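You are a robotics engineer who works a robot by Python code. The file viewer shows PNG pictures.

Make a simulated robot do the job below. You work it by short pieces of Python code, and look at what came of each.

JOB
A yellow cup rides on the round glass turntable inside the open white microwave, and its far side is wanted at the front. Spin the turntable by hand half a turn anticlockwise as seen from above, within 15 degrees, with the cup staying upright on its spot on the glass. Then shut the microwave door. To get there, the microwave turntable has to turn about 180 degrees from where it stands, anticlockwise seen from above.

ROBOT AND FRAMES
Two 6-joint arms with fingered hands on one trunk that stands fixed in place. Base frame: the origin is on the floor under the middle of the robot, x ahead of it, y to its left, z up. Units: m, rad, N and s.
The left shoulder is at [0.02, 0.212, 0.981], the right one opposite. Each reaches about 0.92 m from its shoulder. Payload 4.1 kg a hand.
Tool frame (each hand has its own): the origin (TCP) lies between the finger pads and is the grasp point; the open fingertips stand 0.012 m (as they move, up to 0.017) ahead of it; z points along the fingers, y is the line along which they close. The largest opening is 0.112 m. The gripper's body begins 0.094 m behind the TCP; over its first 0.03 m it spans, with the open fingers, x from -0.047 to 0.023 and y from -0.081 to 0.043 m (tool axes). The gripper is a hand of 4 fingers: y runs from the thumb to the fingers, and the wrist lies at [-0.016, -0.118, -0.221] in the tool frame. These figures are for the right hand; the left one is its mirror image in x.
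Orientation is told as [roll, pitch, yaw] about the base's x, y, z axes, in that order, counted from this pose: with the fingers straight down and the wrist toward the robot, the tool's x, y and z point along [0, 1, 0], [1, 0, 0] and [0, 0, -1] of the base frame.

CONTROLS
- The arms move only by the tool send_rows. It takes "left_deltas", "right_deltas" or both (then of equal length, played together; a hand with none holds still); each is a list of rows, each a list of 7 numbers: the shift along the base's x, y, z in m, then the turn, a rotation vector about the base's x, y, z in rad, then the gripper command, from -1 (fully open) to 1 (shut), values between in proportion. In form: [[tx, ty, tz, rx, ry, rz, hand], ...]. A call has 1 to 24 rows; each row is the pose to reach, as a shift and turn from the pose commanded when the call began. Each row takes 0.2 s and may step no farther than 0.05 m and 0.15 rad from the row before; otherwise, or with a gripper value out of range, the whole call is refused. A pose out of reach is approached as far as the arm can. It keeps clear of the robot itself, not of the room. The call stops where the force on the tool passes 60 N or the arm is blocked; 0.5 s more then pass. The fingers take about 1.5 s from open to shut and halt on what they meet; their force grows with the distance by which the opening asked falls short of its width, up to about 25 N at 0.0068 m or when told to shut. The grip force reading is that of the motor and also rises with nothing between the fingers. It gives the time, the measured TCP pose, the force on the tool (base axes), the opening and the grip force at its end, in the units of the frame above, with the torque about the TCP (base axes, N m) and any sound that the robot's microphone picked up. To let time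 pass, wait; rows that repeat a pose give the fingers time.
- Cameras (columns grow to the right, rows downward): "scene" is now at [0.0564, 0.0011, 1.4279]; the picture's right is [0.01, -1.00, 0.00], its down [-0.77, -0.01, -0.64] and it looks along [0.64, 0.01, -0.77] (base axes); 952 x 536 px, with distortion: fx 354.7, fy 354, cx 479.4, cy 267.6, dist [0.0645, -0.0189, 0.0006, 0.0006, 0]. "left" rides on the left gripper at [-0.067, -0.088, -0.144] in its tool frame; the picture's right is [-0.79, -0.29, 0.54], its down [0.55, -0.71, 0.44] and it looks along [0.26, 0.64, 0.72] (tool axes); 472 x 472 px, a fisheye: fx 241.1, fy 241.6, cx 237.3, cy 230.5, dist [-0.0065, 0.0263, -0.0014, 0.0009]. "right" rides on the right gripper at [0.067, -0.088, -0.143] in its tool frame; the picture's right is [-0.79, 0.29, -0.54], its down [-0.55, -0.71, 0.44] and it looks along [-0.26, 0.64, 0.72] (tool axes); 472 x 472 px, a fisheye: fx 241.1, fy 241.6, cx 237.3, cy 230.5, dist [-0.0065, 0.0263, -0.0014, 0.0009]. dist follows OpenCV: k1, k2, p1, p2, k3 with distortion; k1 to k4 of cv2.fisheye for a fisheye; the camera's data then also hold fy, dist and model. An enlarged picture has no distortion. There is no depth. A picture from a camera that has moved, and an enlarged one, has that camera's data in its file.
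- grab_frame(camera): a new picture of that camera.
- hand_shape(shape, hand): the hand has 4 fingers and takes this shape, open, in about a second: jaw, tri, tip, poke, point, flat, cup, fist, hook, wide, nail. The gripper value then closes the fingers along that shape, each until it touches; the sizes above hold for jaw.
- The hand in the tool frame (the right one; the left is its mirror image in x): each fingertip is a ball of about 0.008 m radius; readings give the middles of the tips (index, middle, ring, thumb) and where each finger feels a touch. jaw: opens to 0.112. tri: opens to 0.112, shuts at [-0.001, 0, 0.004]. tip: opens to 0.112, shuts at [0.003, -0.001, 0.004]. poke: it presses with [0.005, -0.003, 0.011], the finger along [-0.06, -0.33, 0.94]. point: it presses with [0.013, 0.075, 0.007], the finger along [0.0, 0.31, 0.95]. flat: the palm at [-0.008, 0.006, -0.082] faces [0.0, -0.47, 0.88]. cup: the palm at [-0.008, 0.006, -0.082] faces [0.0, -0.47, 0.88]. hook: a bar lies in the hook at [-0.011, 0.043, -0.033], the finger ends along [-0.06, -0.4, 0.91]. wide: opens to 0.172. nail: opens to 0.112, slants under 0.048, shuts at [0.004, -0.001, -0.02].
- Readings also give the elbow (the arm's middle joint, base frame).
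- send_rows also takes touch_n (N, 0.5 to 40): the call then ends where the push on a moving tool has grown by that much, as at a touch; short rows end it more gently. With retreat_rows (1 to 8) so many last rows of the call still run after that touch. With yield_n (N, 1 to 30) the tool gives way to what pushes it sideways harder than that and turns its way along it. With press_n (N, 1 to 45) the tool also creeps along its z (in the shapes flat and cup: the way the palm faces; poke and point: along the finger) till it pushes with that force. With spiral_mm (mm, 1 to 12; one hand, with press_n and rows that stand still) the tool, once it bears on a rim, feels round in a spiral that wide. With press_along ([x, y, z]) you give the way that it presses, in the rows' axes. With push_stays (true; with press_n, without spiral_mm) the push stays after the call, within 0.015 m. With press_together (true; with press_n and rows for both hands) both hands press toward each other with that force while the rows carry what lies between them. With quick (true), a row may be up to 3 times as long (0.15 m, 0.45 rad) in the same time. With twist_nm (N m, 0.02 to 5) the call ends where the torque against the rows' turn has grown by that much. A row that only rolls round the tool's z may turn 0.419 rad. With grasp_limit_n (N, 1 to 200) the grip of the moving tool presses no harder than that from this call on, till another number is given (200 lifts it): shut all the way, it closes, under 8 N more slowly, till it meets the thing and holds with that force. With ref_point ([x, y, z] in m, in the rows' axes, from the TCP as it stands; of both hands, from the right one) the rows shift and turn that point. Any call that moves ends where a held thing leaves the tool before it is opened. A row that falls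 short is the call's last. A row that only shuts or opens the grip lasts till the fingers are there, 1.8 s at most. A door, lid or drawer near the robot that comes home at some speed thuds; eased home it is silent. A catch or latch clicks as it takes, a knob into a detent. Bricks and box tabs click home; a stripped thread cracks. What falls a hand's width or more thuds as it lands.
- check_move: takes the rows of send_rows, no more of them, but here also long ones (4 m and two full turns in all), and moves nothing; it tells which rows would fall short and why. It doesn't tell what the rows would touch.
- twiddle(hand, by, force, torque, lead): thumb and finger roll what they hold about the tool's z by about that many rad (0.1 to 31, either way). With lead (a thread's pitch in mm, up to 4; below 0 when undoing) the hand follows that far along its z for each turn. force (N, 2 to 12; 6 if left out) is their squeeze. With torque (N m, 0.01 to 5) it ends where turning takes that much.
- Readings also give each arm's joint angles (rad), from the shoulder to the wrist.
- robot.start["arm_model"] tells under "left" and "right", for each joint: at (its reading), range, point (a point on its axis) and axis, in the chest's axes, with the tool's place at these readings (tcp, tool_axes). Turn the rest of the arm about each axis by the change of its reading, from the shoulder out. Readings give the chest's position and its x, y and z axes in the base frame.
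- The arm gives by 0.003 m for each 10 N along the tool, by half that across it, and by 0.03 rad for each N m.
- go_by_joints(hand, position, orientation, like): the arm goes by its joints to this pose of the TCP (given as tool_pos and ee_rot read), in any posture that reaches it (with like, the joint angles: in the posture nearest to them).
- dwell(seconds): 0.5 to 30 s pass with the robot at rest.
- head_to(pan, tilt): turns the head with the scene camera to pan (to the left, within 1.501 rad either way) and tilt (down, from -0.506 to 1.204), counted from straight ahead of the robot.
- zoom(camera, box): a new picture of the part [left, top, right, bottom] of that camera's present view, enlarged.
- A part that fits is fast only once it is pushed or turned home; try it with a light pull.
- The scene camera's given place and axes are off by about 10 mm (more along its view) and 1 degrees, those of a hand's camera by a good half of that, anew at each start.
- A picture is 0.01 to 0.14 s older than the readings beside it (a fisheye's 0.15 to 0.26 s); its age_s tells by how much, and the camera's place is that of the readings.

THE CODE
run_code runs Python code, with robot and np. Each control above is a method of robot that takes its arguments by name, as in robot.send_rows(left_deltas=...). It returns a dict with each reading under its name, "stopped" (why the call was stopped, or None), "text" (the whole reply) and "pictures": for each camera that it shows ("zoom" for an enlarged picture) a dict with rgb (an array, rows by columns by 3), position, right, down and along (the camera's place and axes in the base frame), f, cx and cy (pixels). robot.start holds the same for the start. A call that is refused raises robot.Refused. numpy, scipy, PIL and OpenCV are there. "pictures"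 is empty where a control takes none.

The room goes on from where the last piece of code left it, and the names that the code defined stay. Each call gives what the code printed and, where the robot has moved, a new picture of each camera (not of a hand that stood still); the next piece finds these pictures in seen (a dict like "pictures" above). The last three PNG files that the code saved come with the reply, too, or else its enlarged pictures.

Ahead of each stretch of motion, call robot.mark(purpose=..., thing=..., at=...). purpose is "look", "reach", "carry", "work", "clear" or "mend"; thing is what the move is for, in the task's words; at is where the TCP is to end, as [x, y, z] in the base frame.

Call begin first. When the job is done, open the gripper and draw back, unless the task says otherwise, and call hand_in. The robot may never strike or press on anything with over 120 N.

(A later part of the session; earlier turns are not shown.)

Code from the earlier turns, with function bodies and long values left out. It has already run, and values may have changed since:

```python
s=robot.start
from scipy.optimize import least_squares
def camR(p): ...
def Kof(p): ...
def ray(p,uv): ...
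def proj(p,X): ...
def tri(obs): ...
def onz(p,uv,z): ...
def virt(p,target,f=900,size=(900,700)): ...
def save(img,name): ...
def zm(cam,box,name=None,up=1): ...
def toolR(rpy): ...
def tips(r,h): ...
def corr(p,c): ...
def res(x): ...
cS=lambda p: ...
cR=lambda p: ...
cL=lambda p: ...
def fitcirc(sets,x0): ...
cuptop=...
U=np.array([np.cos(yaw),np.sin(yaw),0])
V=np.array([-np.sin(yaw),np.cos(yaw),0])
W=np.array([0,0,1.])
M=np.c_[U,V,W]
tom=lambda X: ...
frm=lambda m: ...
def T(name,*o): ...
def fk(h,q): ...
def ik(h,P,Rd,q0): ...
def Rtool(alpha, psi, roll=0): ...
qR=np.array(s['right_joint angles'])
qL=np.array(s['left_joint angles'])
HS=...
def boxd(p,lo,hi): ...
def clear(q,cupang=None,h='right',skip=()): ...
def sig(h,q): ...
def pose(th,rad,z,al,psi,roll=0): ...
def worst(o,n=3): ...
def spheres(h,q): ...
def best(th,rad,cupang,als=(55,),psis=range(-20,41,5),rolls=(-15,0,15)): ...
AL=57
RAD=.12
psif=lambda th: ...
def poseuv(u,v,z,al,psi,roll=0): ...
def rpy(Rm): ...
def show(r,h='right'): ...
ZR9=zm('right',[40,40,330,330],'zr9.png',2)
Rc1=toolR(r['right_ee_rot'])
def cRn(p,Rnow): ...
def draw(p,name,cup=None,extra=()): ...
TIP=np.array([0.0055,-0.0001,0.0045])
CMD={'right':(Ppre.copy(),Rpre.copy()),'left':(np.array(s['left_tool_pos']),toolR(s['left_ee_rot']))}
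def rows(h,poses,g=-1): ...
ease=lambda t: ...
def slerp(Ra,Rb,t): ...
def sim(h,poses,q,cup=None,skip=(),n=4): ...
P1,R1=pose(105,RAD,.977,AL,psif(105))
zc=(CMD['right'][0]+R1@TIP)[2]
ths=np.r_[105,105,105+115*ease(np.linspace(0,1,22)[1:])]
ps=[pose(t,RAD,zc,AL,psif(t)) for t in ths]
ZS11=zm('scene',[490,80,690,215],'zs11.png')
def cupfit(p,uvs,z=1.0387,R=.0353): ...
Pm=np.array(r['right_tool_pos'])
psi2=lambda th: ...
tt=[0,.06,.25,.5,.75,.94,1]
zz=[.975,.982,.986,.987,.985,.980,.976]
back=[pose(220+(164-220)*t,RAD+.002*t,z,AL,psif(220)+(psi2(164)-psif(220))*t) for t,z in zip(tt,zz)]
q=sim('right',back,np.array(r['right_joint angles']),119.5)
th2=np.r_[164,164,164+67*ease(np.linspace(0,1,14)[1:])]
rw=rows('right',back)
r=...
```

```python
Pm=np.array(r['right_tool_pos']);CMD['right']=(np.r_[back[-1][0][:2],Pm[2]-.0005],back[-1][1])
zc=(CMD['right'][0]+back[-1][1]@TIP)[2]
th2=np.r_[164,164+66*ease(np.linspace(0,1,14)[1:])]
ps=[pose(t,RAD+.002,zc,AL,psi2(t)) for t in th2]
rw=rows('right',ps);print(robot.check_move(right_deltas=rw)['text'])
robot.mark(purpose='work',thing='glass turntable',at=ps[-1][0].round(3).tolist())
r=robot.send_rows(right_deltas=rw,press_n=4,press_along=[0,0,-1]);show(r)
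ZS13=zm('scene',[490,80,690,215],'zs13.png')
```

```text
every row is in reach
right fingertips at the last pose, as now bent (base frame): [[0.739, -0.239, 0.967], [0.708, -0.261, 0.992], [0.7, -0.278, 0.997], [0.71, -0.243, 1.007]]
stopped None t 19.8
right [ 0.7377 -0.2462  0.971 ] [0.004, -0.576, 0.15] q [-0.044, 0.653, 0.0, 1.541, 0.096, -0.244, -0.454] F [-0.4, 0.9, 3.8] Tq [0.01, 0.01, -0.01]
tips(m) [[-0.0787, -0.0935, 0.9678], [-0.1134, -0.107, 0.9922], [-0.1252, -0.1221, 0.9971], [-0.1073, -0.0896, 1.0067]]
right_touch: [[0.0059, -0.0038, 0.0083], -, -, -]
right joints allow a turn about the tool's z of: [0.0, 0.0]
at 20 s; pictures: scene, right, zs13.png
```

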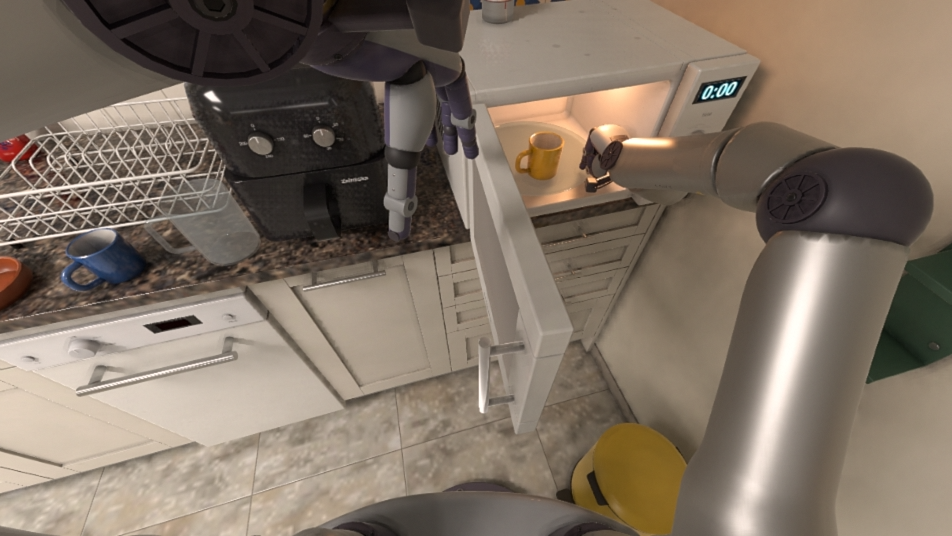

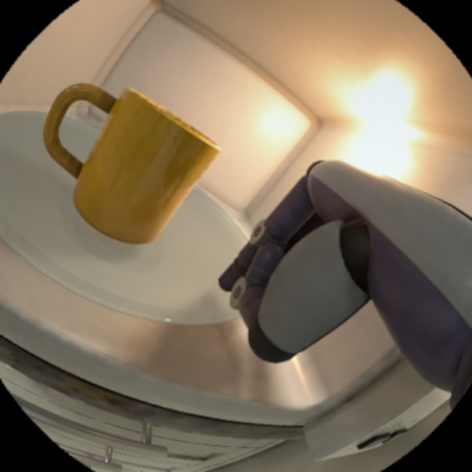

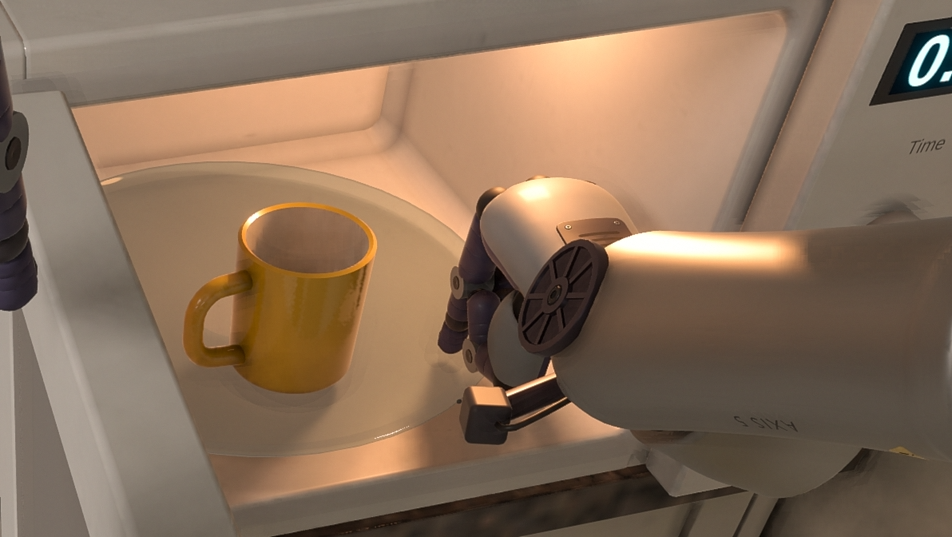

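```python
print('now',cupfit(cS(ZS13),[(239,235),(252,213),(295,202),(340,209),(368,225),(377,245),(362,268),(320,278),(275,271),(248,254)]))
# door model
H=np.array([-.197,.196])
def doorax(phi):
    f=np.radians(phi);return np.array([-np.sin(f),-np.cos(f)]),np.array([-np.cos(f),np.sin(f)])
def doorpts(phi):
    a,n=doorax(phi);c=[]
    for z in(1.2,.932):
        c.append(np.array([np.r_[H+a*x+n*y,z] for x,y in((0,0),(.372,0),(.372,-.028),(0,-.028),(0,0))]))
    return [np.concatenate([np.linspace(k[i],k[i+1],15) for i in range(4)]) for k in c]
draw(cRn(ZR9,Rc1),'a.png',None,doorpts(94.8))
big=zm('scene',[400,60,760,450]);draw(cS(big),'b.png',185.6,doorpts(94.8)+doorpts(0))
from scipy.interpolate import PchipInterpolator as PC
Pm=np.array(r['right_tool_pos']);CMD['right']=(np.r_[ps[-1][0][:2],Pm[2]-.001],ps[-1][1])
t0=tom(CMD['right'][0]+CMD['right'][1]@TIP);print(t0)
key=np.array([[*t0,57,psi2(230)],[t0[0]-.002,t0[1],.982,57,-6.5],[-.13,-.085,.997,54,-5],[-.25,-.085,1.04,46,-6],[-.31,-.14,1.16,33,-16],[-.335,-.195,1.28,24,-26]])
kt=[0,2,4.5,8.5,13,18]
f=PC(np.r_[-1,kt,19],np.r_[key[:1],key,key[-1:]])
out=[poseuv(*f(i)) for i in range(1,19)]
qout=sim('right',out,np.array(r['right_joint angles']),185.6,skip=('floor',))
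def doorclear(h,q,phi,excl=()):
    Sp=spheres(h,q);p=tom(Sp[:,:3]);a,n=doorax(phi);l=np.c_[(p[:,:2]-H)@a,(p[:,:2]-H)@n,p[:,2]]
    d=np.minimum(boxd(l,[0,-.028,.93],[.372,0,1.2]),boxd(l,[.33,0,.975],[.355,.048,1.156]))-Sp[:,3]
    for i in excl:d[i]=1
    return round(d.min()*1000),int(d.argmin())
print([doorclear('right',qout,p) for p in range(0,96,10)])
```

```text
now (array([-0.0693, -0.003 ]), np.float64(182.5), np.float64(0.0693), array([ 0.2,  1.2,  0.9,  0.3,  0.4,  0.2,  1.1,  0.8,  0.6, -0. ]))
[-0.0784 -0.0935  0.9662]
0 [-0.05  0.64  0.    1.54  0.14 -0.23 -0.49] e0 -0.029 glass:14(11) right:16(7) panel:36(13) cup:37(2)
1 [-0.05  0.63  0.    1.52  0.17 -0.2  -0.53] e0 -0.024 right:16(7) glass:24(11) panel:35(13) cup:39(2)
2 [-0.05  0.59  0.    1.6   0.09 -0.25 -0.45] e0 -0.032 right:19(7) glass:30(11) panel:38(13) cup:42(1)
3 [-0.05  0.52  0.    1.75 -0.02 -0.35 -0.35] e0 -0.045 right:24(7) panel:38(5) glass:40(11) cup:51(0)
4 [-0.03  0.46  0.    1.87 -0.07 -0.43 -0.31] e0 -0.055 right:25(7) panel:38(7) glass:59(11) cup:67(0)
5 [-0.02  0.38  0.    2.   -0.11 -0.51 -0.28] e0 -0.063 right:32(7) panel:38(7) knob:70(7) top:72(3)
6 [ 0.    0.29  0.    2.13 -0.15 -0.6  -0.26] e0 -0.068 panel:46(7) right:57(7) knob:70(7) top:88(3)
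7 [ 0.02  0.21  0.    2.24 -0.17 -0.66 -0.24] e0 -0.071 panel:67(7) knob:78(7) right:85(7) top:108(3)
8 [ 0.03  0.15  0.    2.3  -0.19 -0.71 -0.23] e0 -0.071 panel:84(7) knob:88(7) right:105(7) top:123(2)
9 [ 0.03  0.08  0.    2.33 -0.18 -0.73 -0.23] e0 -0.07 knob:95(7) panel:97(7) right:120(0) top:128(6)
10 [ 0.04  0.01  0.    2.34 -0.15 -0.73 -0.24] e0 -0.066 knob:105(7) panel:107(0) right:126(0) top:132(6)
11 [ 0.04 -0.04  0.    2.32 -0.12 -0.72 -0.26] e0 -0.063 panel:108(0) knob:113(0) right:131(0) top:132(0)
12 [ 0.04 -0.09  0.    2.29 -0.07 -0.7  -0.29] e0 -0.06 panel:111(0) knob:122(0) top:135(0) right:136(0)
13 [ 0.03 -0.12  0.    2.24 -0.02 -0.67 -0.33] e0 -0.056 panel:115(0) wall:133(7) shelf2:135(18) knob:137(0)
14 [ 0.01 -0.16  0.    2.17  0.05 -0.63 -0.4 ] e0 -0.053 wall:121(7) panel:121(0) shelf2:127(14) top:149(0)
15 [ 0.   -0.18  0.    2.1   0.12 -0.59 -0.47] e0 -0.05 wall:109(7) shelf2:118(14) panel:134(0) top:160(0)
16 [-0.01 -0.19  0.    2.05  0.18 -0.56 -0.53] e0 -0.048 wall:101(7) shelf2:112(14) panel:146(0) top:171(0)
17 [-0.01 -0.19  0.    2.02  0.2  -0.55 -0.56] e0 -0.047 wall:98(7) shelf2:110(14) panel:152(0) door3:171(26)
[(149, 0), (103, 0), (80, 11), (62, 10), (51, 16), (31, 17), (46, 17), (91, 20), (138, 20), (166, 26)]
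at 20 s; pictures: a.png, b.png
```

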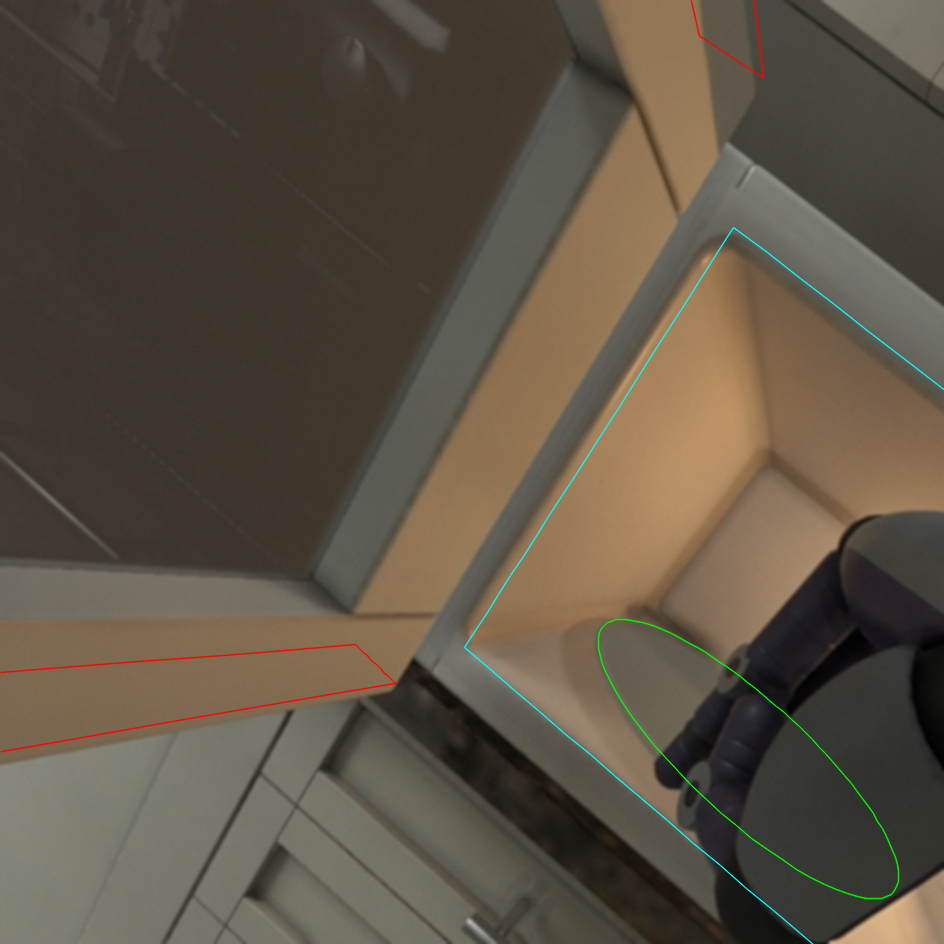

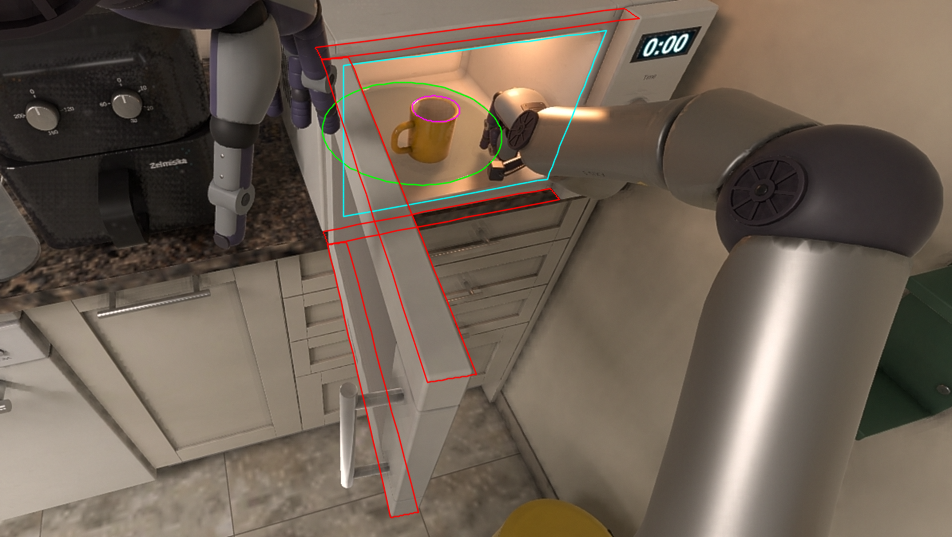

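```python
HSP=HS.copy()
HSJ=HS.copy()
HSJ[:12]=[[0.012,0.063,0.004,.008],[-0.011,0.064,0.004,.008],[-0.034,0.0635,0,.008],[0.012,0.048,-0.04,.012],[-0.012,0.048,-0.035,.012],[-0.035,0.048,-0.042,.012],[0.012,0.028,-0.085,0.016],[-0.036,0.025,-0.085,0.016],[0,-0.064,0.002,.01],[0.003,-0.062,-0.025,.013],[0.005,-0.05,-0.06,.016],[0.005,-0.05,-0.06,.016]]
def spheres(h,q):
    P,Rm,pts,ax=fk(h,q);Hh=(HSP if h=='right' else HSJ).copy()
    if h=='left':Hh[:,0]*=-1
    o=[np.r_[P+Rm@a[:3],a[3]] for a in Hh]
    fe=pts[5]+(.0625 if h=='right' else -.0625)*ax[5]
    o+=[np.r_[pts[6],.042],np.r_[pts[5],.045],np.r_[fe,.046]]
    for t in np.linspace(0,1,6)[:-1]: o.append(np.r_[pts[4]+(fe-pts[4])*t,.048])
    for t in np.linspace(0.2,1,6): o.append(np.r_[pts[1]+(pts[3]-pts[1])*t,.055])
    return np.array(o)
key[-1]=[-.335,-.2,1.325,26,-26];key[-2]=[-.31,-.14,1.18,34,-16]
f=PC(np.r_[-1,kt,19],np.r_[key[:1],key,key[-1:]])
out=[poseuv(*f(i)) for i in range(1,19)]
q=np.array(r['right_joint angles'])
for P,Rm in out: q,e=ik('right',P,Rm,q)
qout=q;print(qout,sig('right',q),[doorclear('right',qout,p) for p in range(0,96,10)])
LT=np.array(s['left_fingertips'])[:3]
RHO=.255;ZP=1.172
def lpose(phi,gap=0,z=ZP,rho=RHO):
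    al=np.interp(phi,[0,50,95],[48,66,84]);psi=np.interp(phi,[0,50,95],[-14,-44,-66])
    Rm=Rtool(al,psi);a,n=doorax(phi);n3=M@np.r_[n,0]
    P=frm(np.r_[H+a*rho,z])-Rm@LT[1]
    d=((P+LT@Rm.T-frm(np.r_[H,0]))@n3).min()
    return P+n3*(.008+gap-d),Rm
q=qL;SR=spheres('right',qout)
for phi in (95,85,75,60,45,30,15,5,0):
    P,Rm=lpose(phi);q,e=ik('left',P,Rm,q);SL=spheres('left',q)
    dd=(np.linalg.norm(SL[:,None,:3]-SR[None,:,:3],axis=2)-SL[:,None,3]-SR[None,:,3]).min()
    a,n=doorax(phi)
    print(phi,np.round(q,2),round(e*1000),round(sig('left',q),3),doorclear('left',q,phi,(0,1,2)),'armgap',round(dd,3),'tipgaps',np.round((tom(P+LT@Rm.T)[:,:2]-H)@n-.008,4),'head',round((np.linalg.norm(SL[:,:3]-[0.0,0,1.42],axis=1)-SL[:,3]).min(),3),P)
```

```text
[-0.0377 -0.2013  0.      1.779   0.5261 -0.2925 -0.8985] -0.027264216532527242 [(180, 0), (140, 0), (122, 11), (107, 10), (95, 17), (82, 17), (93, 17), (129, 17), (163, 26), (166, 26)]
95 [-1.16 -0.22  0.    2.08 -0.39  0.89  0.38] 0 -0.084 (17, 3) armgap 0.276 tipgaps [0.     0.0105 0.0223] head 0.13 [0.2451 0.0246 1.1697]
85 [-1.24 -0.14  0.    2.15 -0.61  0.77  0.71] 0 -0.08 (19, 3) armgap 0.233 tipgaps [-0.      0.0086  0.0189] head 0.112 [ 0.2511 -0.0255  1.1653]
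75 [-1.27 -0.03  0.    2.19 -0.87  0.68  1.05] 0 -0.071 (22, 3) armgap 0.191 tipgaps [-0.      0.0067  0.0154] head 0.116 [ 0.2657 -0.0737  1.1608]
60 [-1.23  0.15  0.    2.18 -1.29  0.64  1.52] 0 -0.063 (26, 3) armgap 0.135 tipgaps [-0.      0.0037  0.0099] head 0.124 [ 0.303  -0.139   1.1543]
45 [-1.18  0.35  0.    2.07 -1.57  0.72  1.83] 0 -0.069 (28, 4) armgap 0.087 tipgaps [-0.      0.0008  0.0047] head 0.124 [ 0.3556 -0.1923  1.1482]
30 [-1.14  0.55  0.    1.89 -1.69  0.86  1.97] 0 -0.079 (30, 4) armgap 0.069 tipgaps [0.0016 0.     0.0019] head 0.134 [ 0.4177 -0.23    1.1427]
15 [-1.08  0.74  0.    1.68 -1.75  1.    2.02] 0 -0.085 (32, 4) armgap 0.057 tipgaps [0.0041 0.0001 0.    ] head 0.149 [ 0.4861 -0.2501  1.1375]
5 [-1.04  0.86  0.    1.51 -1.77  1.08  2.01] 0 -0.085 (34, 5) armgap 0.049 tipgaps [0.0071 0.0015 0.    ] head 0.177 [ 0.5321 -0.2536  1.1342]
0 [-1.02  0.92  0.    1.43 -1.79  1.12  2.  ] 0 -0.083 (34, 5) armgap 0.043 tipgaps [ 0.0086  0.0022 -0.    ] head 0.195 [ 0.5551 -0.2524  1.1326]
at 20 s; pictures: none, as the robot has not moved
```

```python
def lpose(phi,gap=0,z=ZP,rho=RHO,pe=-22):
    al=np.interp(phi,[0,50,95],[48,66,84]);psi=np.interp(phi,[0,50,95],[pe,-48,-66])
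    Rm=Rtool(al,psi);a,n=doorax(phi);n3=M@np.r_[n,0]
    P=frm(np.r_[H+a*rho,z])-Rm@LT[1]
    d=((P+LT@Rm.T-frm(np.r_[H,0]))@n3).min()
    return P+n3*(.008+gap-d),Rm
cands={'start':qR,'out':qout}
for nm,k in dict(a=[-.33,-.2,1.38,12,-22],b=[-.33,-.23,1.34,18,-15],c=[-.36,-.22,1.38,10,-15]).items():
    q,e=ik('right',*poseuv(*k),qout);cands[nm]=q;print(nm,q,e,sig('right',q),worst(clear(q)))
for rho,pe in((.255,-14),(.255,-22),(.235,-22)):
    q=qL;SLs=[]
    for phi in (95,75,60,45,30,15,0):
        q,e=ik('left',*lpose(phi,rho=rho,pe=pe),q);SLs.append(spheres('left',q))
    SL=np.concatenate(SLs)
    for nm,qq in cands.items():
        SR=spheres('right',qq);D=np.linalg.norm(SL[:,None,:3]-SR[None,:,:3],axis=2)-SL[:,None,3]-SR[None,:,3];i,j=np.unravel_index(D.argmin(),D.shape)
        print(rho,pe,nm,round(D.min(),3),divmod(int(i),len(SR)),j,min(doorclear('right',qq,p) for p in range(0,96,5)))
```

```text
a [ 0.0051 -0.1691  0.      1.8806 -0.0856 -0.5922 -0.2934] 3.3600239984935843e-10 -0.051216953497011525 wall:91(7) shelf2:97(14) door3:170(26)
b [ 0.2684 -0.1155  0.      1.9132 -0.6287 -0.6597  0.2774] 5.774734643738343e-11 -0.0598650177288947 shelf2:46(18) wall:56(7) door3:167(26)
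c [ 0.2741 -0.1755  0.      1.9481 -0.5949 -0.777   0.2634] 1.3973865752873748e-11 -0.06592146696318425 shelf2:50(14) wall:66(7) door3:169(26)
0.255 -14 start 0.046 (6, 17) 0 (74, 11)
0.255 -14 out 0.043 (6, 19) 17 (82, 17)
0.255 -14 a 0.059 (6, 19) 17 (92, 17)
0.255 -14 b 0.058 (5, 17) 20 (86, 17)
0.255 -14 c 0.065 (5, 17) 20 (104, 17)
0.255 -22 start 0.072 (6, 17) 11 (74, 11)
0.255 -22 out 0.067 (5, 17) 17 (82, 17)
0.255 -22 a 0.07 (5, 17) 20 (92, 17)
0.255 -22 b 0.078 (5, 17) 20 (86, 17)
0.255 -22 c 0.082 (5, 17) 20 (104, 17)
0.235 -22 start 0.089 (6, 17) 11 (74, 11)
0.235 -22 out 0.074 (5, 17) 17 (82, 17)
0.235 -22 a 0.081 (5, 17) 20 (92, 17)
0.235 -22 b 0.093 (6, 17) 17 (86, 17)
0.235 -22 c 0.099 (5, 17) 20 (104, 17)
at 20 s; pictures: none, as the robot has not moved
```

```python
key=np.array([[*t0,57,psi2(230)],[t0[0]-.002,t0[1]+.001,.981,56,-6.5],[-.13,-.08,.997,53,-5],[-.25,-.08,1.045,44,-6],[-.305,-.135,1.19,29,-14],[-.33,-.2,1.37,13,-22]])
kt=[0,2,4.5,8.5,13,20]
f=PC(np.r_[-1,kt,21],np.r_[key[:1],key,key[-1:]])
out=[poseuv(*f(i)) for i in range(1,21)]
print(np.round([np.linalg.norm(a[0]-b[0]) for a,b in zip(out[:-1],out[1:])],3))
qout=sim('right',out,np.array(r['right_joint angles']),183,skip=('floor',),n=3)
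rw=rows('right',out);ck=robot.check_move(right_deltas=rw)['text'];print(ck)
if ck.startswith('every row'):
    robot.mark(purpose='clear',thing='glass turntable',at=out[-1][0].round(3).tolist())
    r=robot.send_rows(right_deltas=rw);CMD['right']=out[-1];show(r)
    ZS14=zm('scene',[490,80,690,215],'zs14.png')
```

```text
[0.009 0.015 0.026 0.027 0.034 0.036 0.033 0.027 0.034 0.041 0.041 0.036 0.033 0.036 0.036 0.033 0.027 0.019 0.007]
0 [-0.05  0.64  0.    1.55  0.12 -0.25 -0.47] e0 -0.031 glass:14(11) right:17(7) panel:36(13)
1 [-0.05  0.63  0.    1.55  0.11 -0.25 -0.47] e0 -0.032 right:18(7) glass:22(11) panel:37(13)
2 [-0.05  0.59  0.    1.63  0.05 -0.3  -0.41] e0 -0.039 right:22(7) glass:28(11) panel:41(13)
3 [-0.05  0.52  0.    1.77 -0.02 -0.39 -0.35] e0 -0.05 right:29(7) glass:39(11) panel:43(5)
4 [-0.04  0.46  0.    1.89 -0.07 -0.47 -0.31] e0 -0.059 right:30(7) panel:43(7) glass:58(11)
5 [-0.03  0.37  0.    2.03 -0.11 -0.56 -0.28] e0 -0.067 right:37(7) panel:43(7) top:72(3)
6 [-0.01  0.29  0.    2.16 -0.14 -0.64 -0.26] e0 -0.072 panel:52(7) right:61(7) knob:75(7)
7 [ 0.01  0.21  0.    2.26 -0.17 -0.72 -0.25] e0 -0.075 panel:71(7) knob:83(7) right:88(7)
8 [ 0.02  0.14  0.    2.32 -0.18 -0.76 -0.23] e0 -0.075 panel:87(7) knob:92(7) right:107(7)
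9 [ 0.02  0.07  0.    2.34 -0.18 -0.78 -0.23] e0 -0.072 panel:99(7) knob:99(7) right:121(0)
10 [ 0.03  0.    0.    2.33 -0.18 -0.77 -0.22] e0 -0.068 panel:108(0) knob:113(7) top:123(0)
11 [ 0.03 -0.06  0.    2.3  -0.16 -0.75 -0.22] e0 -0.064 panel:107(0) top:123(0) knob:124(0)
12 [ 0.03 -0.1   0.    2.26 -0.15 -0.72 -0.23] e0 -0.061 panel:108(0) top:129(0) right:132(0)
13 [ 0.03 -0.13  0.    2.22 -0.14 -0.7  -0.23] e0 -0.059 panel:112(0) shelf2:133(18) top:136(0)
14 [ 0.03 -0.15  0.    2.16 -0.13 -0.68 -0.24] e0 -0.057 panel:124(0) shelf2:125(18) wall:128(7)
15 [ 0.02 -0.17  0.    2.09 -0.11 -0.65 -0.26] e0 -0.055 wall:117(7) shelf2:117(18) panel:144(0)
16 [ 0.02 -0.17  0.    2.02 -0.1  -0.63 -0.27] e0 -0.053 wall:107(7) shelf2:110(18) panel:167(0)
17 [ 0.02 -0.17  0.    1.96 -0.09 -0.61 -0.28] e0 -0.052 wall:99(7) shelf2:103(14) door3:170(26)
18 [ 0.01 -0.17  0.    1.92 -0.09 -0.6  -0.29] e0 -0.051 wall:93(7) shelf2:99(14) door3:170(26)
19 [ 0.01 -0.17  0.    1.9  -0.09 -0.59 -0.29] e0 -0.051 wall:91(7) shelf2:97(14) door3:170(26)
every row is in reach
right fingertips at the last pose, as now bent (base frame): [[0.522, -0.408, 1.368], [0.48, -0.42, 1.363], [0.467, -0.435, 1.359], [0.475, -0.401, 1.377]]
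stopped None t 24.3
right [ 0.5173 -0.414   1.3689] [0.004, -1.344, -0.123] q [0.017, -0.171, 0.0, 1.904, -0.093, -0.599, -0.283] F [-0.1, -0.4, -0.3] Tq [0.03, 0.04, -0.02]
tips(m) [[-0.3315, -0.1997, 1.3681], [-0.3762, -0.2002, 1.3623], [-0.3923, -0.2113, 1.3589], [-0.3761, -0.1808, 1.3756]]
right joints allow a turn about the tool's z of: [3.142, -2.443]
at 24 s; pictures: scene, right, zs14.png
```

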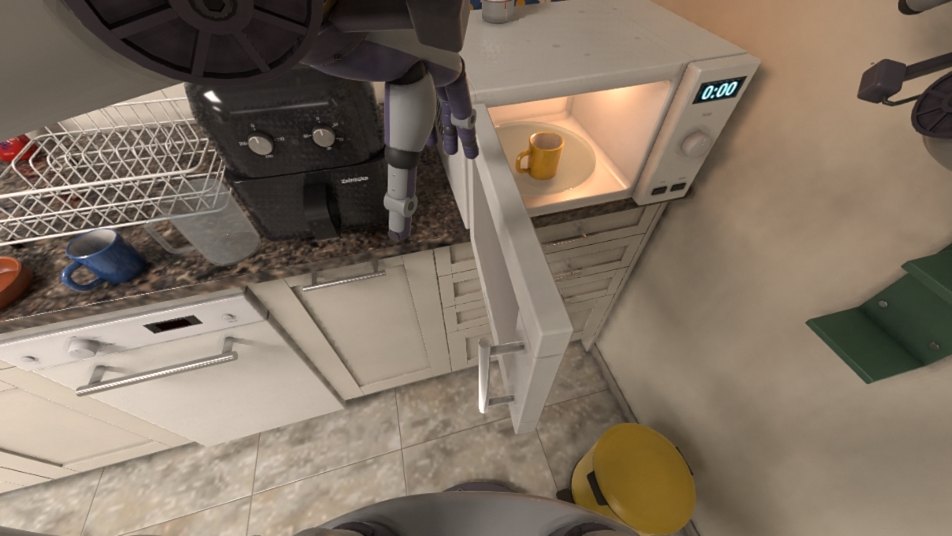

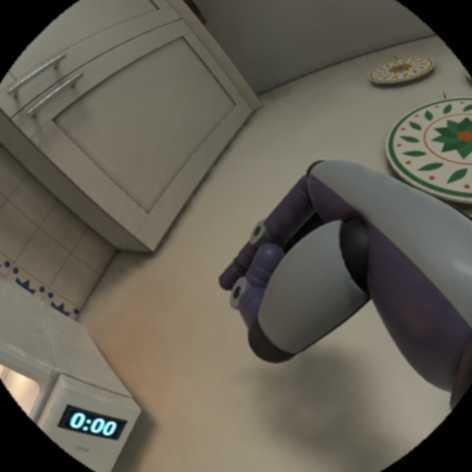

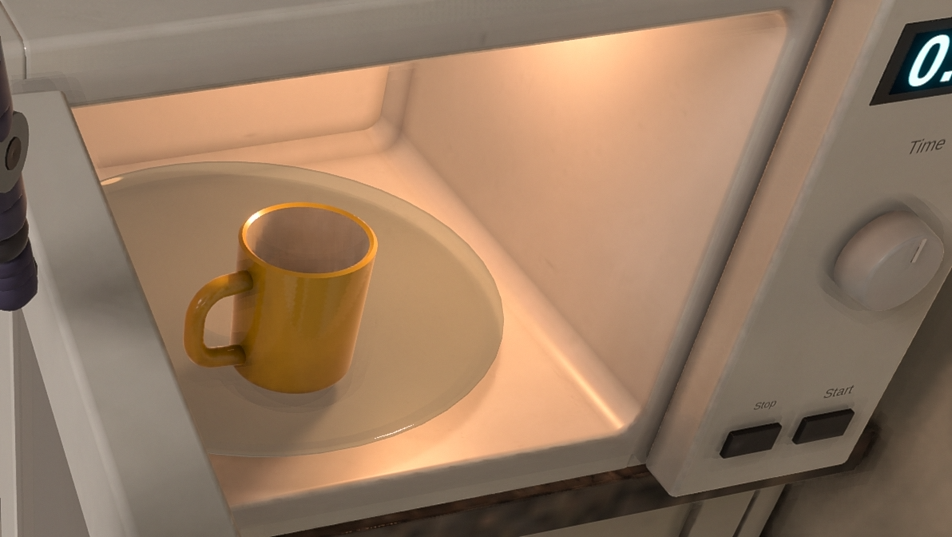

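```python
RHO=.245
_lp=lpose
def lp(phi,gap=0): 
    al=np.interp(phi,[0,50,98],[48,66,84]);psi=np.interp(phi,[0,50,98],[-18,-47,-66])
    Rm=Rtool(al,psi);a,n=doorax(phi);n3=M@np.r_[n,0]
    P=frm(np.r_[H+a*RHO,ZP])-Rm@LT[1]
    d=((P+LT@Rm.T-frm(np.r_[H,0]))@n3).min()
    return P+n3*(.008+gap-d),Rm
Pa,Ra=CMD['left'];Pb,Rb=lp(98)
ta=Pa+Ra@LT[1];tb=Pb+Rb@LT[1]
app=[]
for t in ease(np.linspace(0,1,8)[1:]):
    Rm=slerp(Ra,Rb,t);tp=ta+(tb-ta)*t+V*.008*np.sin(np.pi*t);tp[2]=ta[2]+(tb[2]-ta[2])*t**1.5
    app.append((tp-Rm@LT[1],Rm))
q=qL
for P,Rm in app:
    q,e=ik('left',P,Rm,q);print(np.round(q,2),round(e*1000),doorclear('left',q,94.8))
phis=98+(6-98)*ease(np.linspace(0,1,25)[1:])
push=[lp(p) for p in phis]
rw=rows('left',app);ck=robot.check_move(left_deltas=rw)['text'];print(ck)
print(robot.check_move(left_deltas=rows('left',app[-1:]+push[1:]))['text'])
if ck.startswith('every row'):
    robot.mark(purpose='reach',thing='microwave door',at=Pb.round(3).tolist())
    r=robot.send_rows(left_deltas=rw);CMD['left']=app[-1];show(r,'left')
    if r['stopped'] is None and np.linalg.norm(r['left_contact_force'])<3:
        robot.mark(purpose='work',thing='microwave door',at=push[-1][0].round(3).tolist())
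        r=robot.send_rows(left_deltas=rows('left',push));CMD['left']=push[-1];show(r,'left')
    ZS15=zm('scene',[440,30,780,240]);draw(cS(ZS15),'a.png',None,doorpts(6))
```

```text
[-1.12  0.02  0.    1.67 -0.58  1.28  0.74] 0 (34, 0)
[-1.13 -0.04  0.    1.73 -0.56  1.23  0.69] 0 (32, 0)
[-1.13 -0.1   0.    1.81 -0.52  1.16  0.61] 0 (27, 0)
[-1.13 -0.16  0.    1.9  -0.47  1.07  0.51] 0 (21, 0)
[-1.12 -0.2   0.    1.99 -0.42  0.99  0.41] 0 (19, 0)
[-1.11 -0.23  0.    2.04 -0.38  0.93  0.34] 0 (16, 0)
[-1.11 -0.23  0.    2.06 -0.36  0.9   0.3 ] 0 (15, 0)
every row is in reach
left fingertips at the last pose, as now bent (base frame): [[0.286, -0.016, 1.172], [0.305, -0.002, 1.172], [0.322, 0.013, 1.176], [0.216, 0.09, 1.161]]
every row is in reach
left fingertips at the last pose, as now bent (base frame): [[0.575, -0.257, 1.171], [0.578, -0.235, 1.172], [0.578, -0.211, 1.175], [0.478, -0.235, 1.092]]
stopped None t 26.1
left [0.2539 0.0392 1.1693] [0.002, -0.106, -0.885] q [-1.105, -0.232, 0.0, 2.068, -0.363, 0.894, 0.304] F [-0.2, -0.7, 0.3] Tq [-0.01, -0.03, -0.05]
tips(m) [[-0.4581, 0.2399, 1.1722], [-0.437, 0.2486, 1.1717], [-0.4167, 0.2587, 1.1763], [-0.4993, 0.3608, 1.16]]
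left joints allow a turn about the tool's z of: [2.094, -2.269]
stopped None t 31.4
left [ 0.5262 -0.2392  1.134 ] [-0.004, -0.693, -0.106] q [-1.007, 0.777, 0.0, 1.644, -1.855, 0.997, 2.072] F [0.2, 0.4, 0.6] Tq [-0.03, -0.03, 0.01]
tips(m) [[-0.2399, -0.0668, 1.1715], [-0.2308, -0.0458, 1.1713], [-0.2256, -0.0235, 1.1746], [-0.328, -0.0198, 1.0908]]
left joints allow a turn about the tool's z of: [0.873, -1.047]
at 31 s; pictures: scene, left, a.png
```

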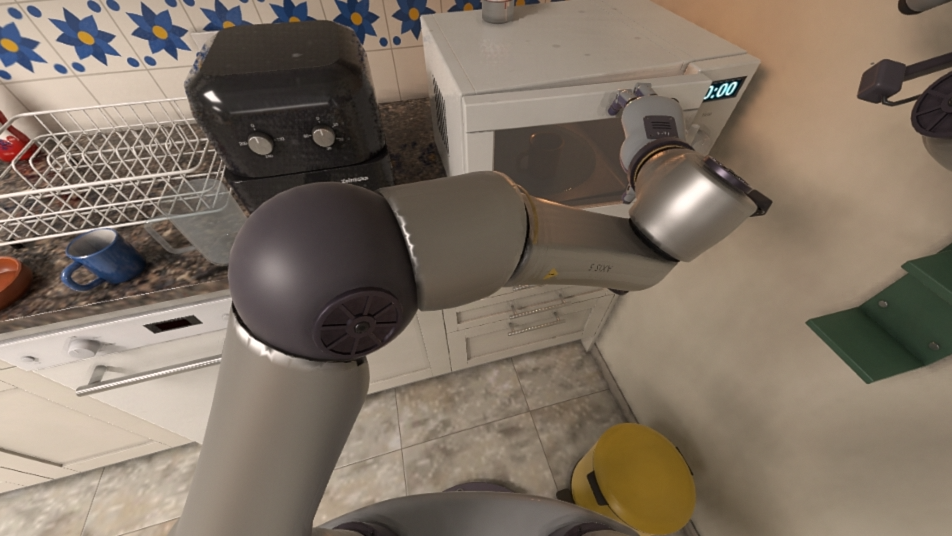

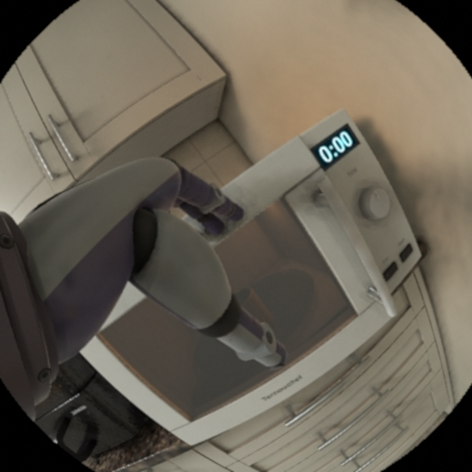

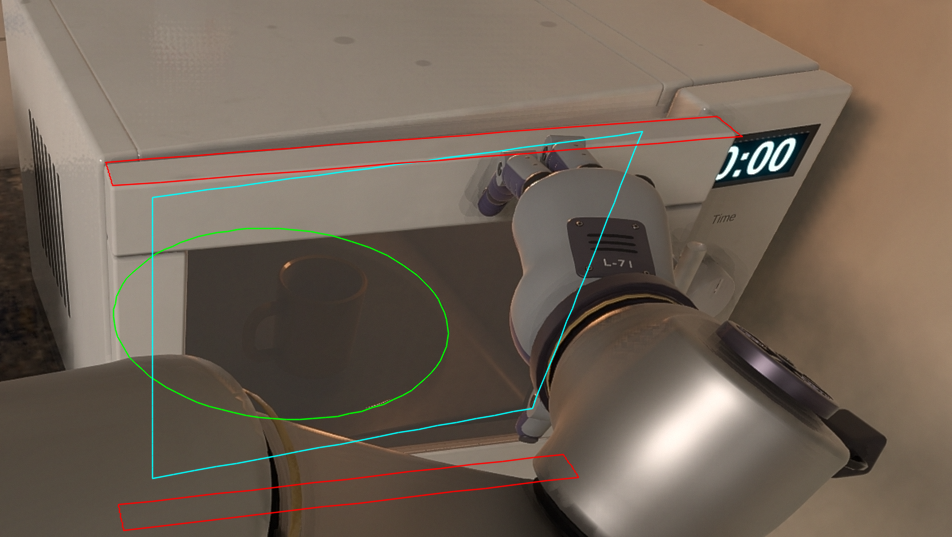

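```python
fin=[lp(p) for p in (5,4,3,2,1.2,.5,0,-.5,-1,-1.5)]
robot.mark(purpose='work',thing='microwave door',at=lp(0)[0].round(3).tolist())
r=robot.send_rows(left_deltas=rows('left',fin),touch_n=12);show(r,'left');print({k:v for k,v in r.items() if 'sound' in k})
ZS16=zm('scene',[440,30,780,240]);draw(cS(ZS16),'a.png',None,doorpts(0))
ZS17=zm('scene',[640,45,770,125],'zs17.png')
```

```text
stopped None t 33.9
left [ 0.5555 -0.2395  1.1326] [0.011, -0.745, -0.05] q [-0.979, 0.853, 0.0, 1.545, -1.883, 1.056, 2.066] F [-8.1, -1.0, 0.3] Tq [0.07, -0.33, 0.21]
tips(m) [[-0.2119, -0.0716, 1.1726], [-0.2042, -0.05, 1.1727], [-0.202, -0.0268, 1.1725], [-0.2985, -0.0309, 1.087]]
left_touch: [-, -, [0.0394, 0.0649, 0.008], -]
left joints allow a turn about the tool's z of: [1.047, -0.873]
heard: click
{}
at 34 s; pictures: scene, left, a.png, zs17.png
```

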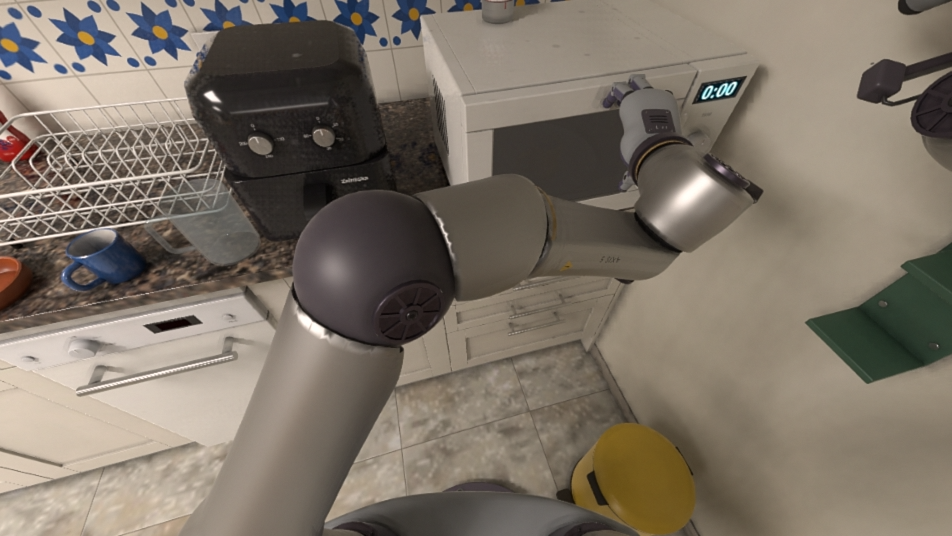

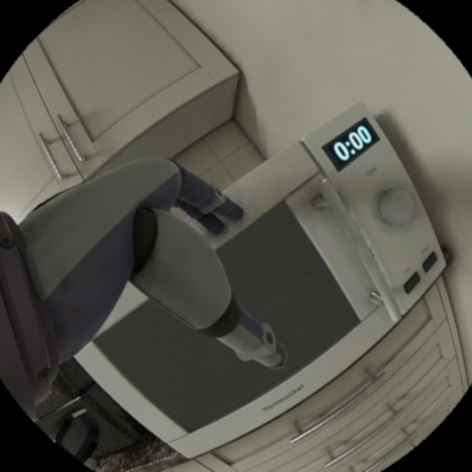

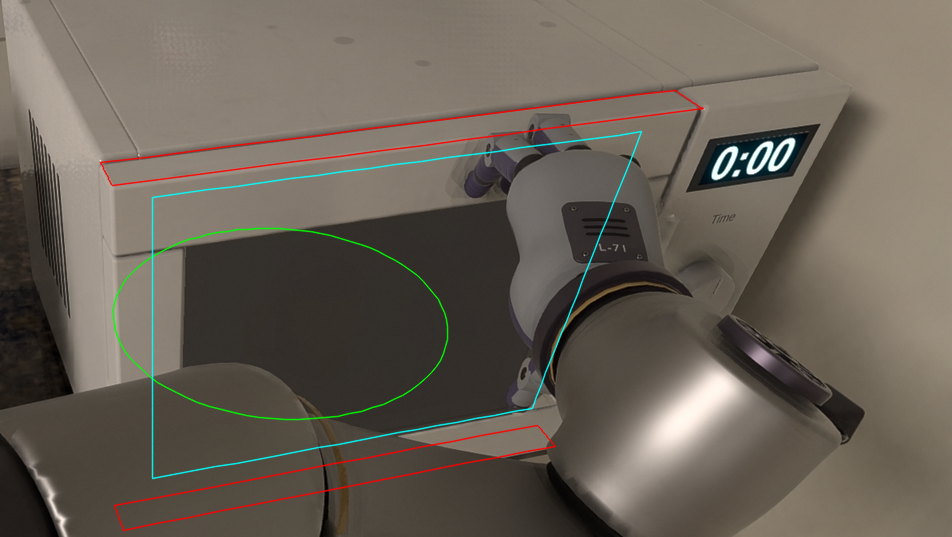

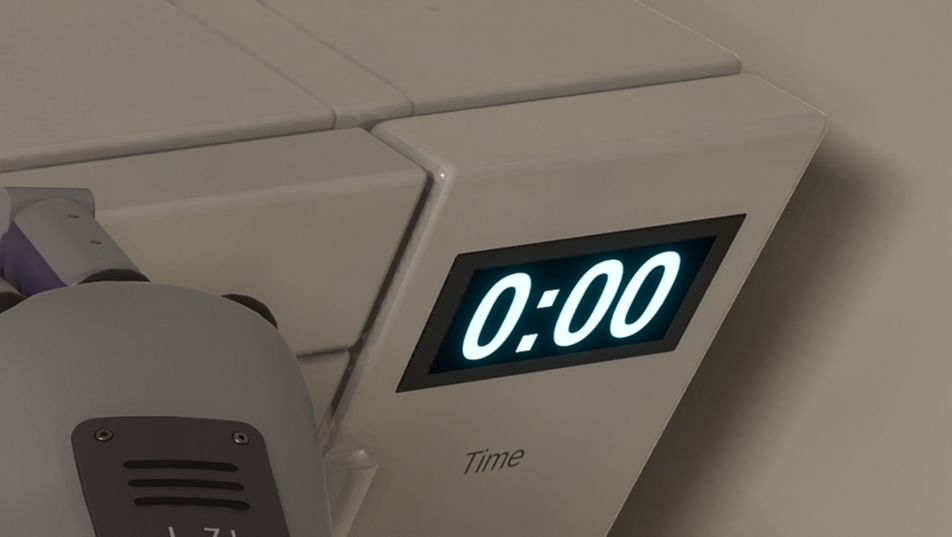

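```python
CMD['left']=fin[-1];Pa,Ra=fin[-1];Rb=Rtool(58,-32)
ta=Pa+Ra@LT[1];ret=[]
for t in ease(np.linspace(0,1,9)[1:]):
    Rm=slerp(Ra,Rb,t);tp=ta-U*.12*t+V*.13*t**1.6+W*.02*t**1.6;ret.append((tp-Rm@LT[1],Rm))
q=np.array(r['left_joint angles']);SR=spheres('right',np.array(r['right_joint angles']))
for P,Rm in ret:
    q,e=ik('left',P,Rm,q);SL=spheres('left',q);print(np.round(q,2),round(e*1000),doorclear('left',q,0),round((np.linalg.norm(SL[:,None,:3]-SR[None,:,:3],axis=2)-SL[:,None,3]-SR[None,:,3]).min(),3))
rw=rows('left',ret);ck=robot.check_move(left_deltas=rw)['text'];print(ck)
if ck.startswith('every row'):
    robot.mark(purpose='clear',thing='microwave door',at=ret[-1][0].round(3).tolist())
    r=robot.send_rows(left_deltas=rw);show(r,'left')
    ZS18=zm('scene',[440,30,780,240],'zs18.png');ZS19=zm('scene',[640,45,770,125],'zs19.png')
```

```text
[-0.98  0.83  0.    1.57 -1.87  1.03  2.07] 0 (-1, 2) 0.074
[-0.99  0.79  0.    1.63 -1.87  1.01  2.07] 0 (12, 2) 0.069
[-1.01  0.71  0.    1.73 -1.86  0.98  2.08] 0 (30, 2) 0.069
[-1.03  0.61  0.    1.85 -1.85  0.95  2.08] 0 (51, 2) 0.073
[-1.04  0.5   0.    1.97 -1.83  0.9   2.07] 0 (72, 2) 0.087
[-1.06  0.39  0.    2.07 -1.8   0.87  2.04] 0 (90, 2) 0.109
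[-1.07  0.31  0.    2.14 -1.77  0.84  2.  ] 0 (103, 2) 0.127
[-1.08  0.28  0.    2.16 -1.75  0.83  1.99] 0 (108, 2) 0.135
every row is in reach
left fingertips at the last pose, as now bent (base frame): [[0.451, -0.157, 1.191], [0.459, -0.135, 1.192], [0.461, -0.112, 1.192], [0.35, -0.114, 1.126]]
stopped None t 36.1
left [ 0.4007 -0.1303  1.1603] [0.002, -0.557, -0.295] q [-1.075, 0.279, 0.0, 2.162, -1.758, 0.829, 1.991] F [-0.1, 0.2, 0.3] Tq [0.02, 0.05, -0.03]
tips(m) [[-0.3349, 0.061, 1.1905], [-0.3221, 0.08, 1.1903], [-0.3116, 0.1001, 1.1932], [-0.4211, 0.1291, 1.124]]
left joints allow a turn about the tool's z of: [0.698, -2.094]
at 36 s; pictures: scene, left, zs18.png, zs19.png
```

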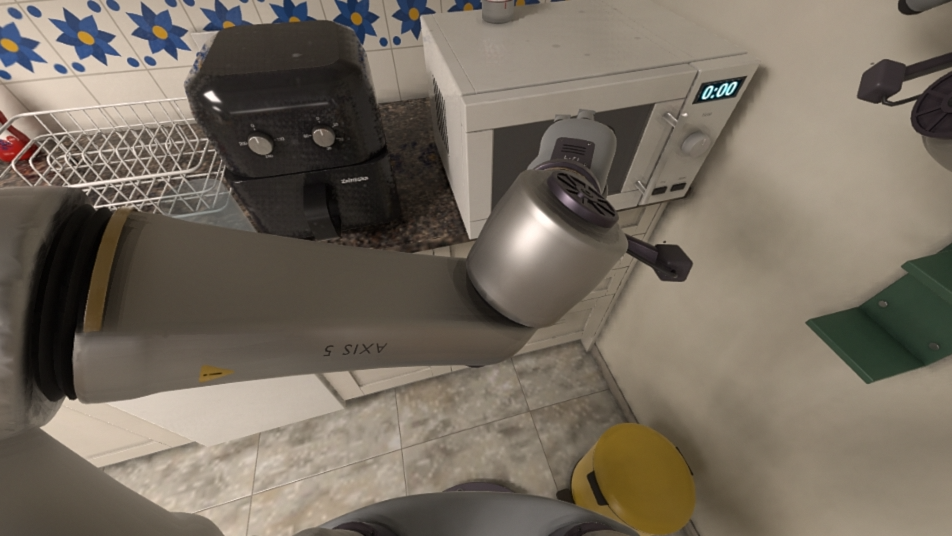

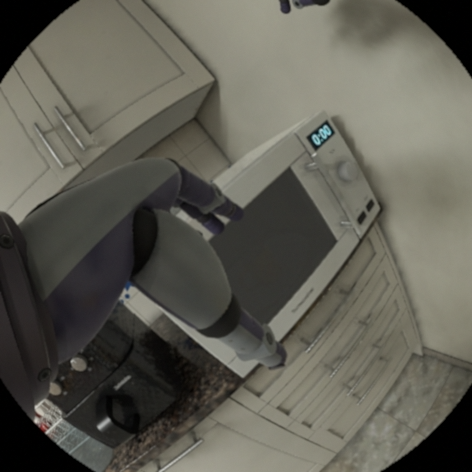

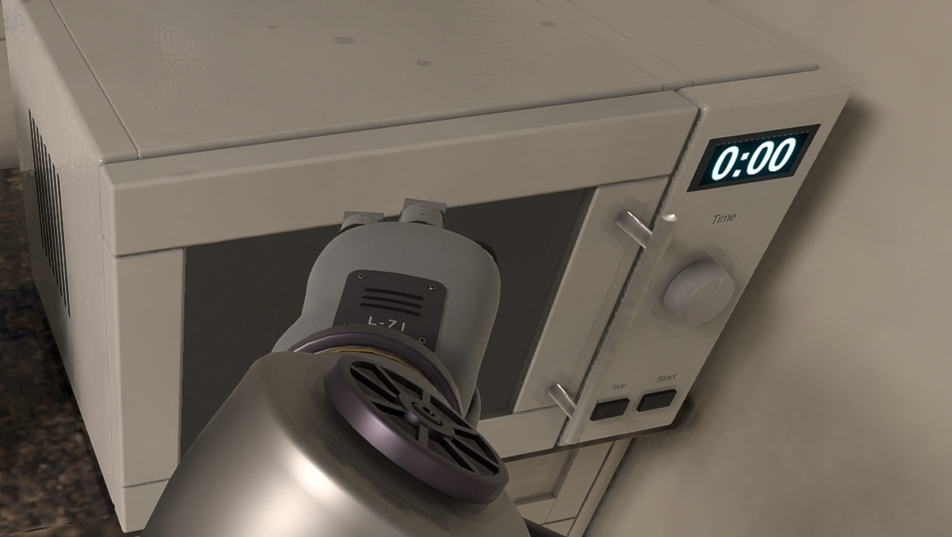

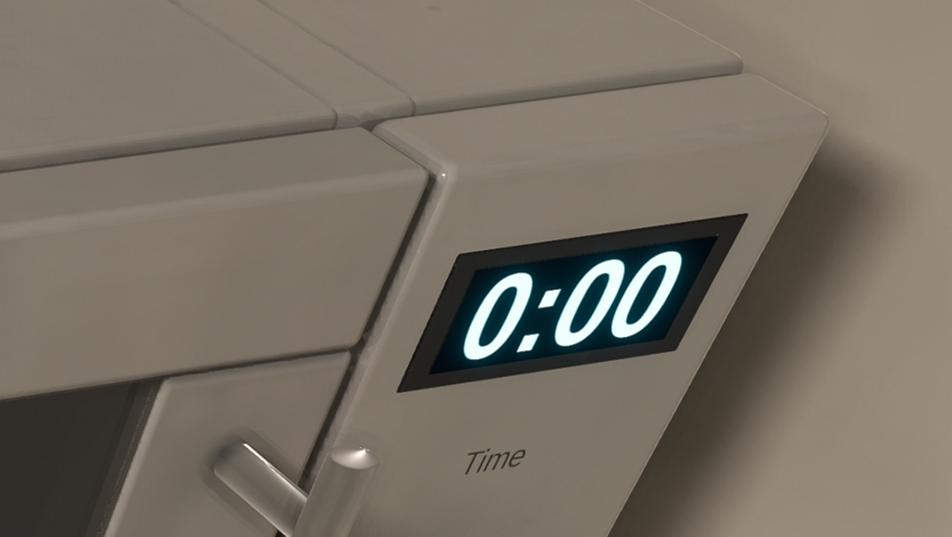

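Request:
hand_in()

```text
Handed in.
```

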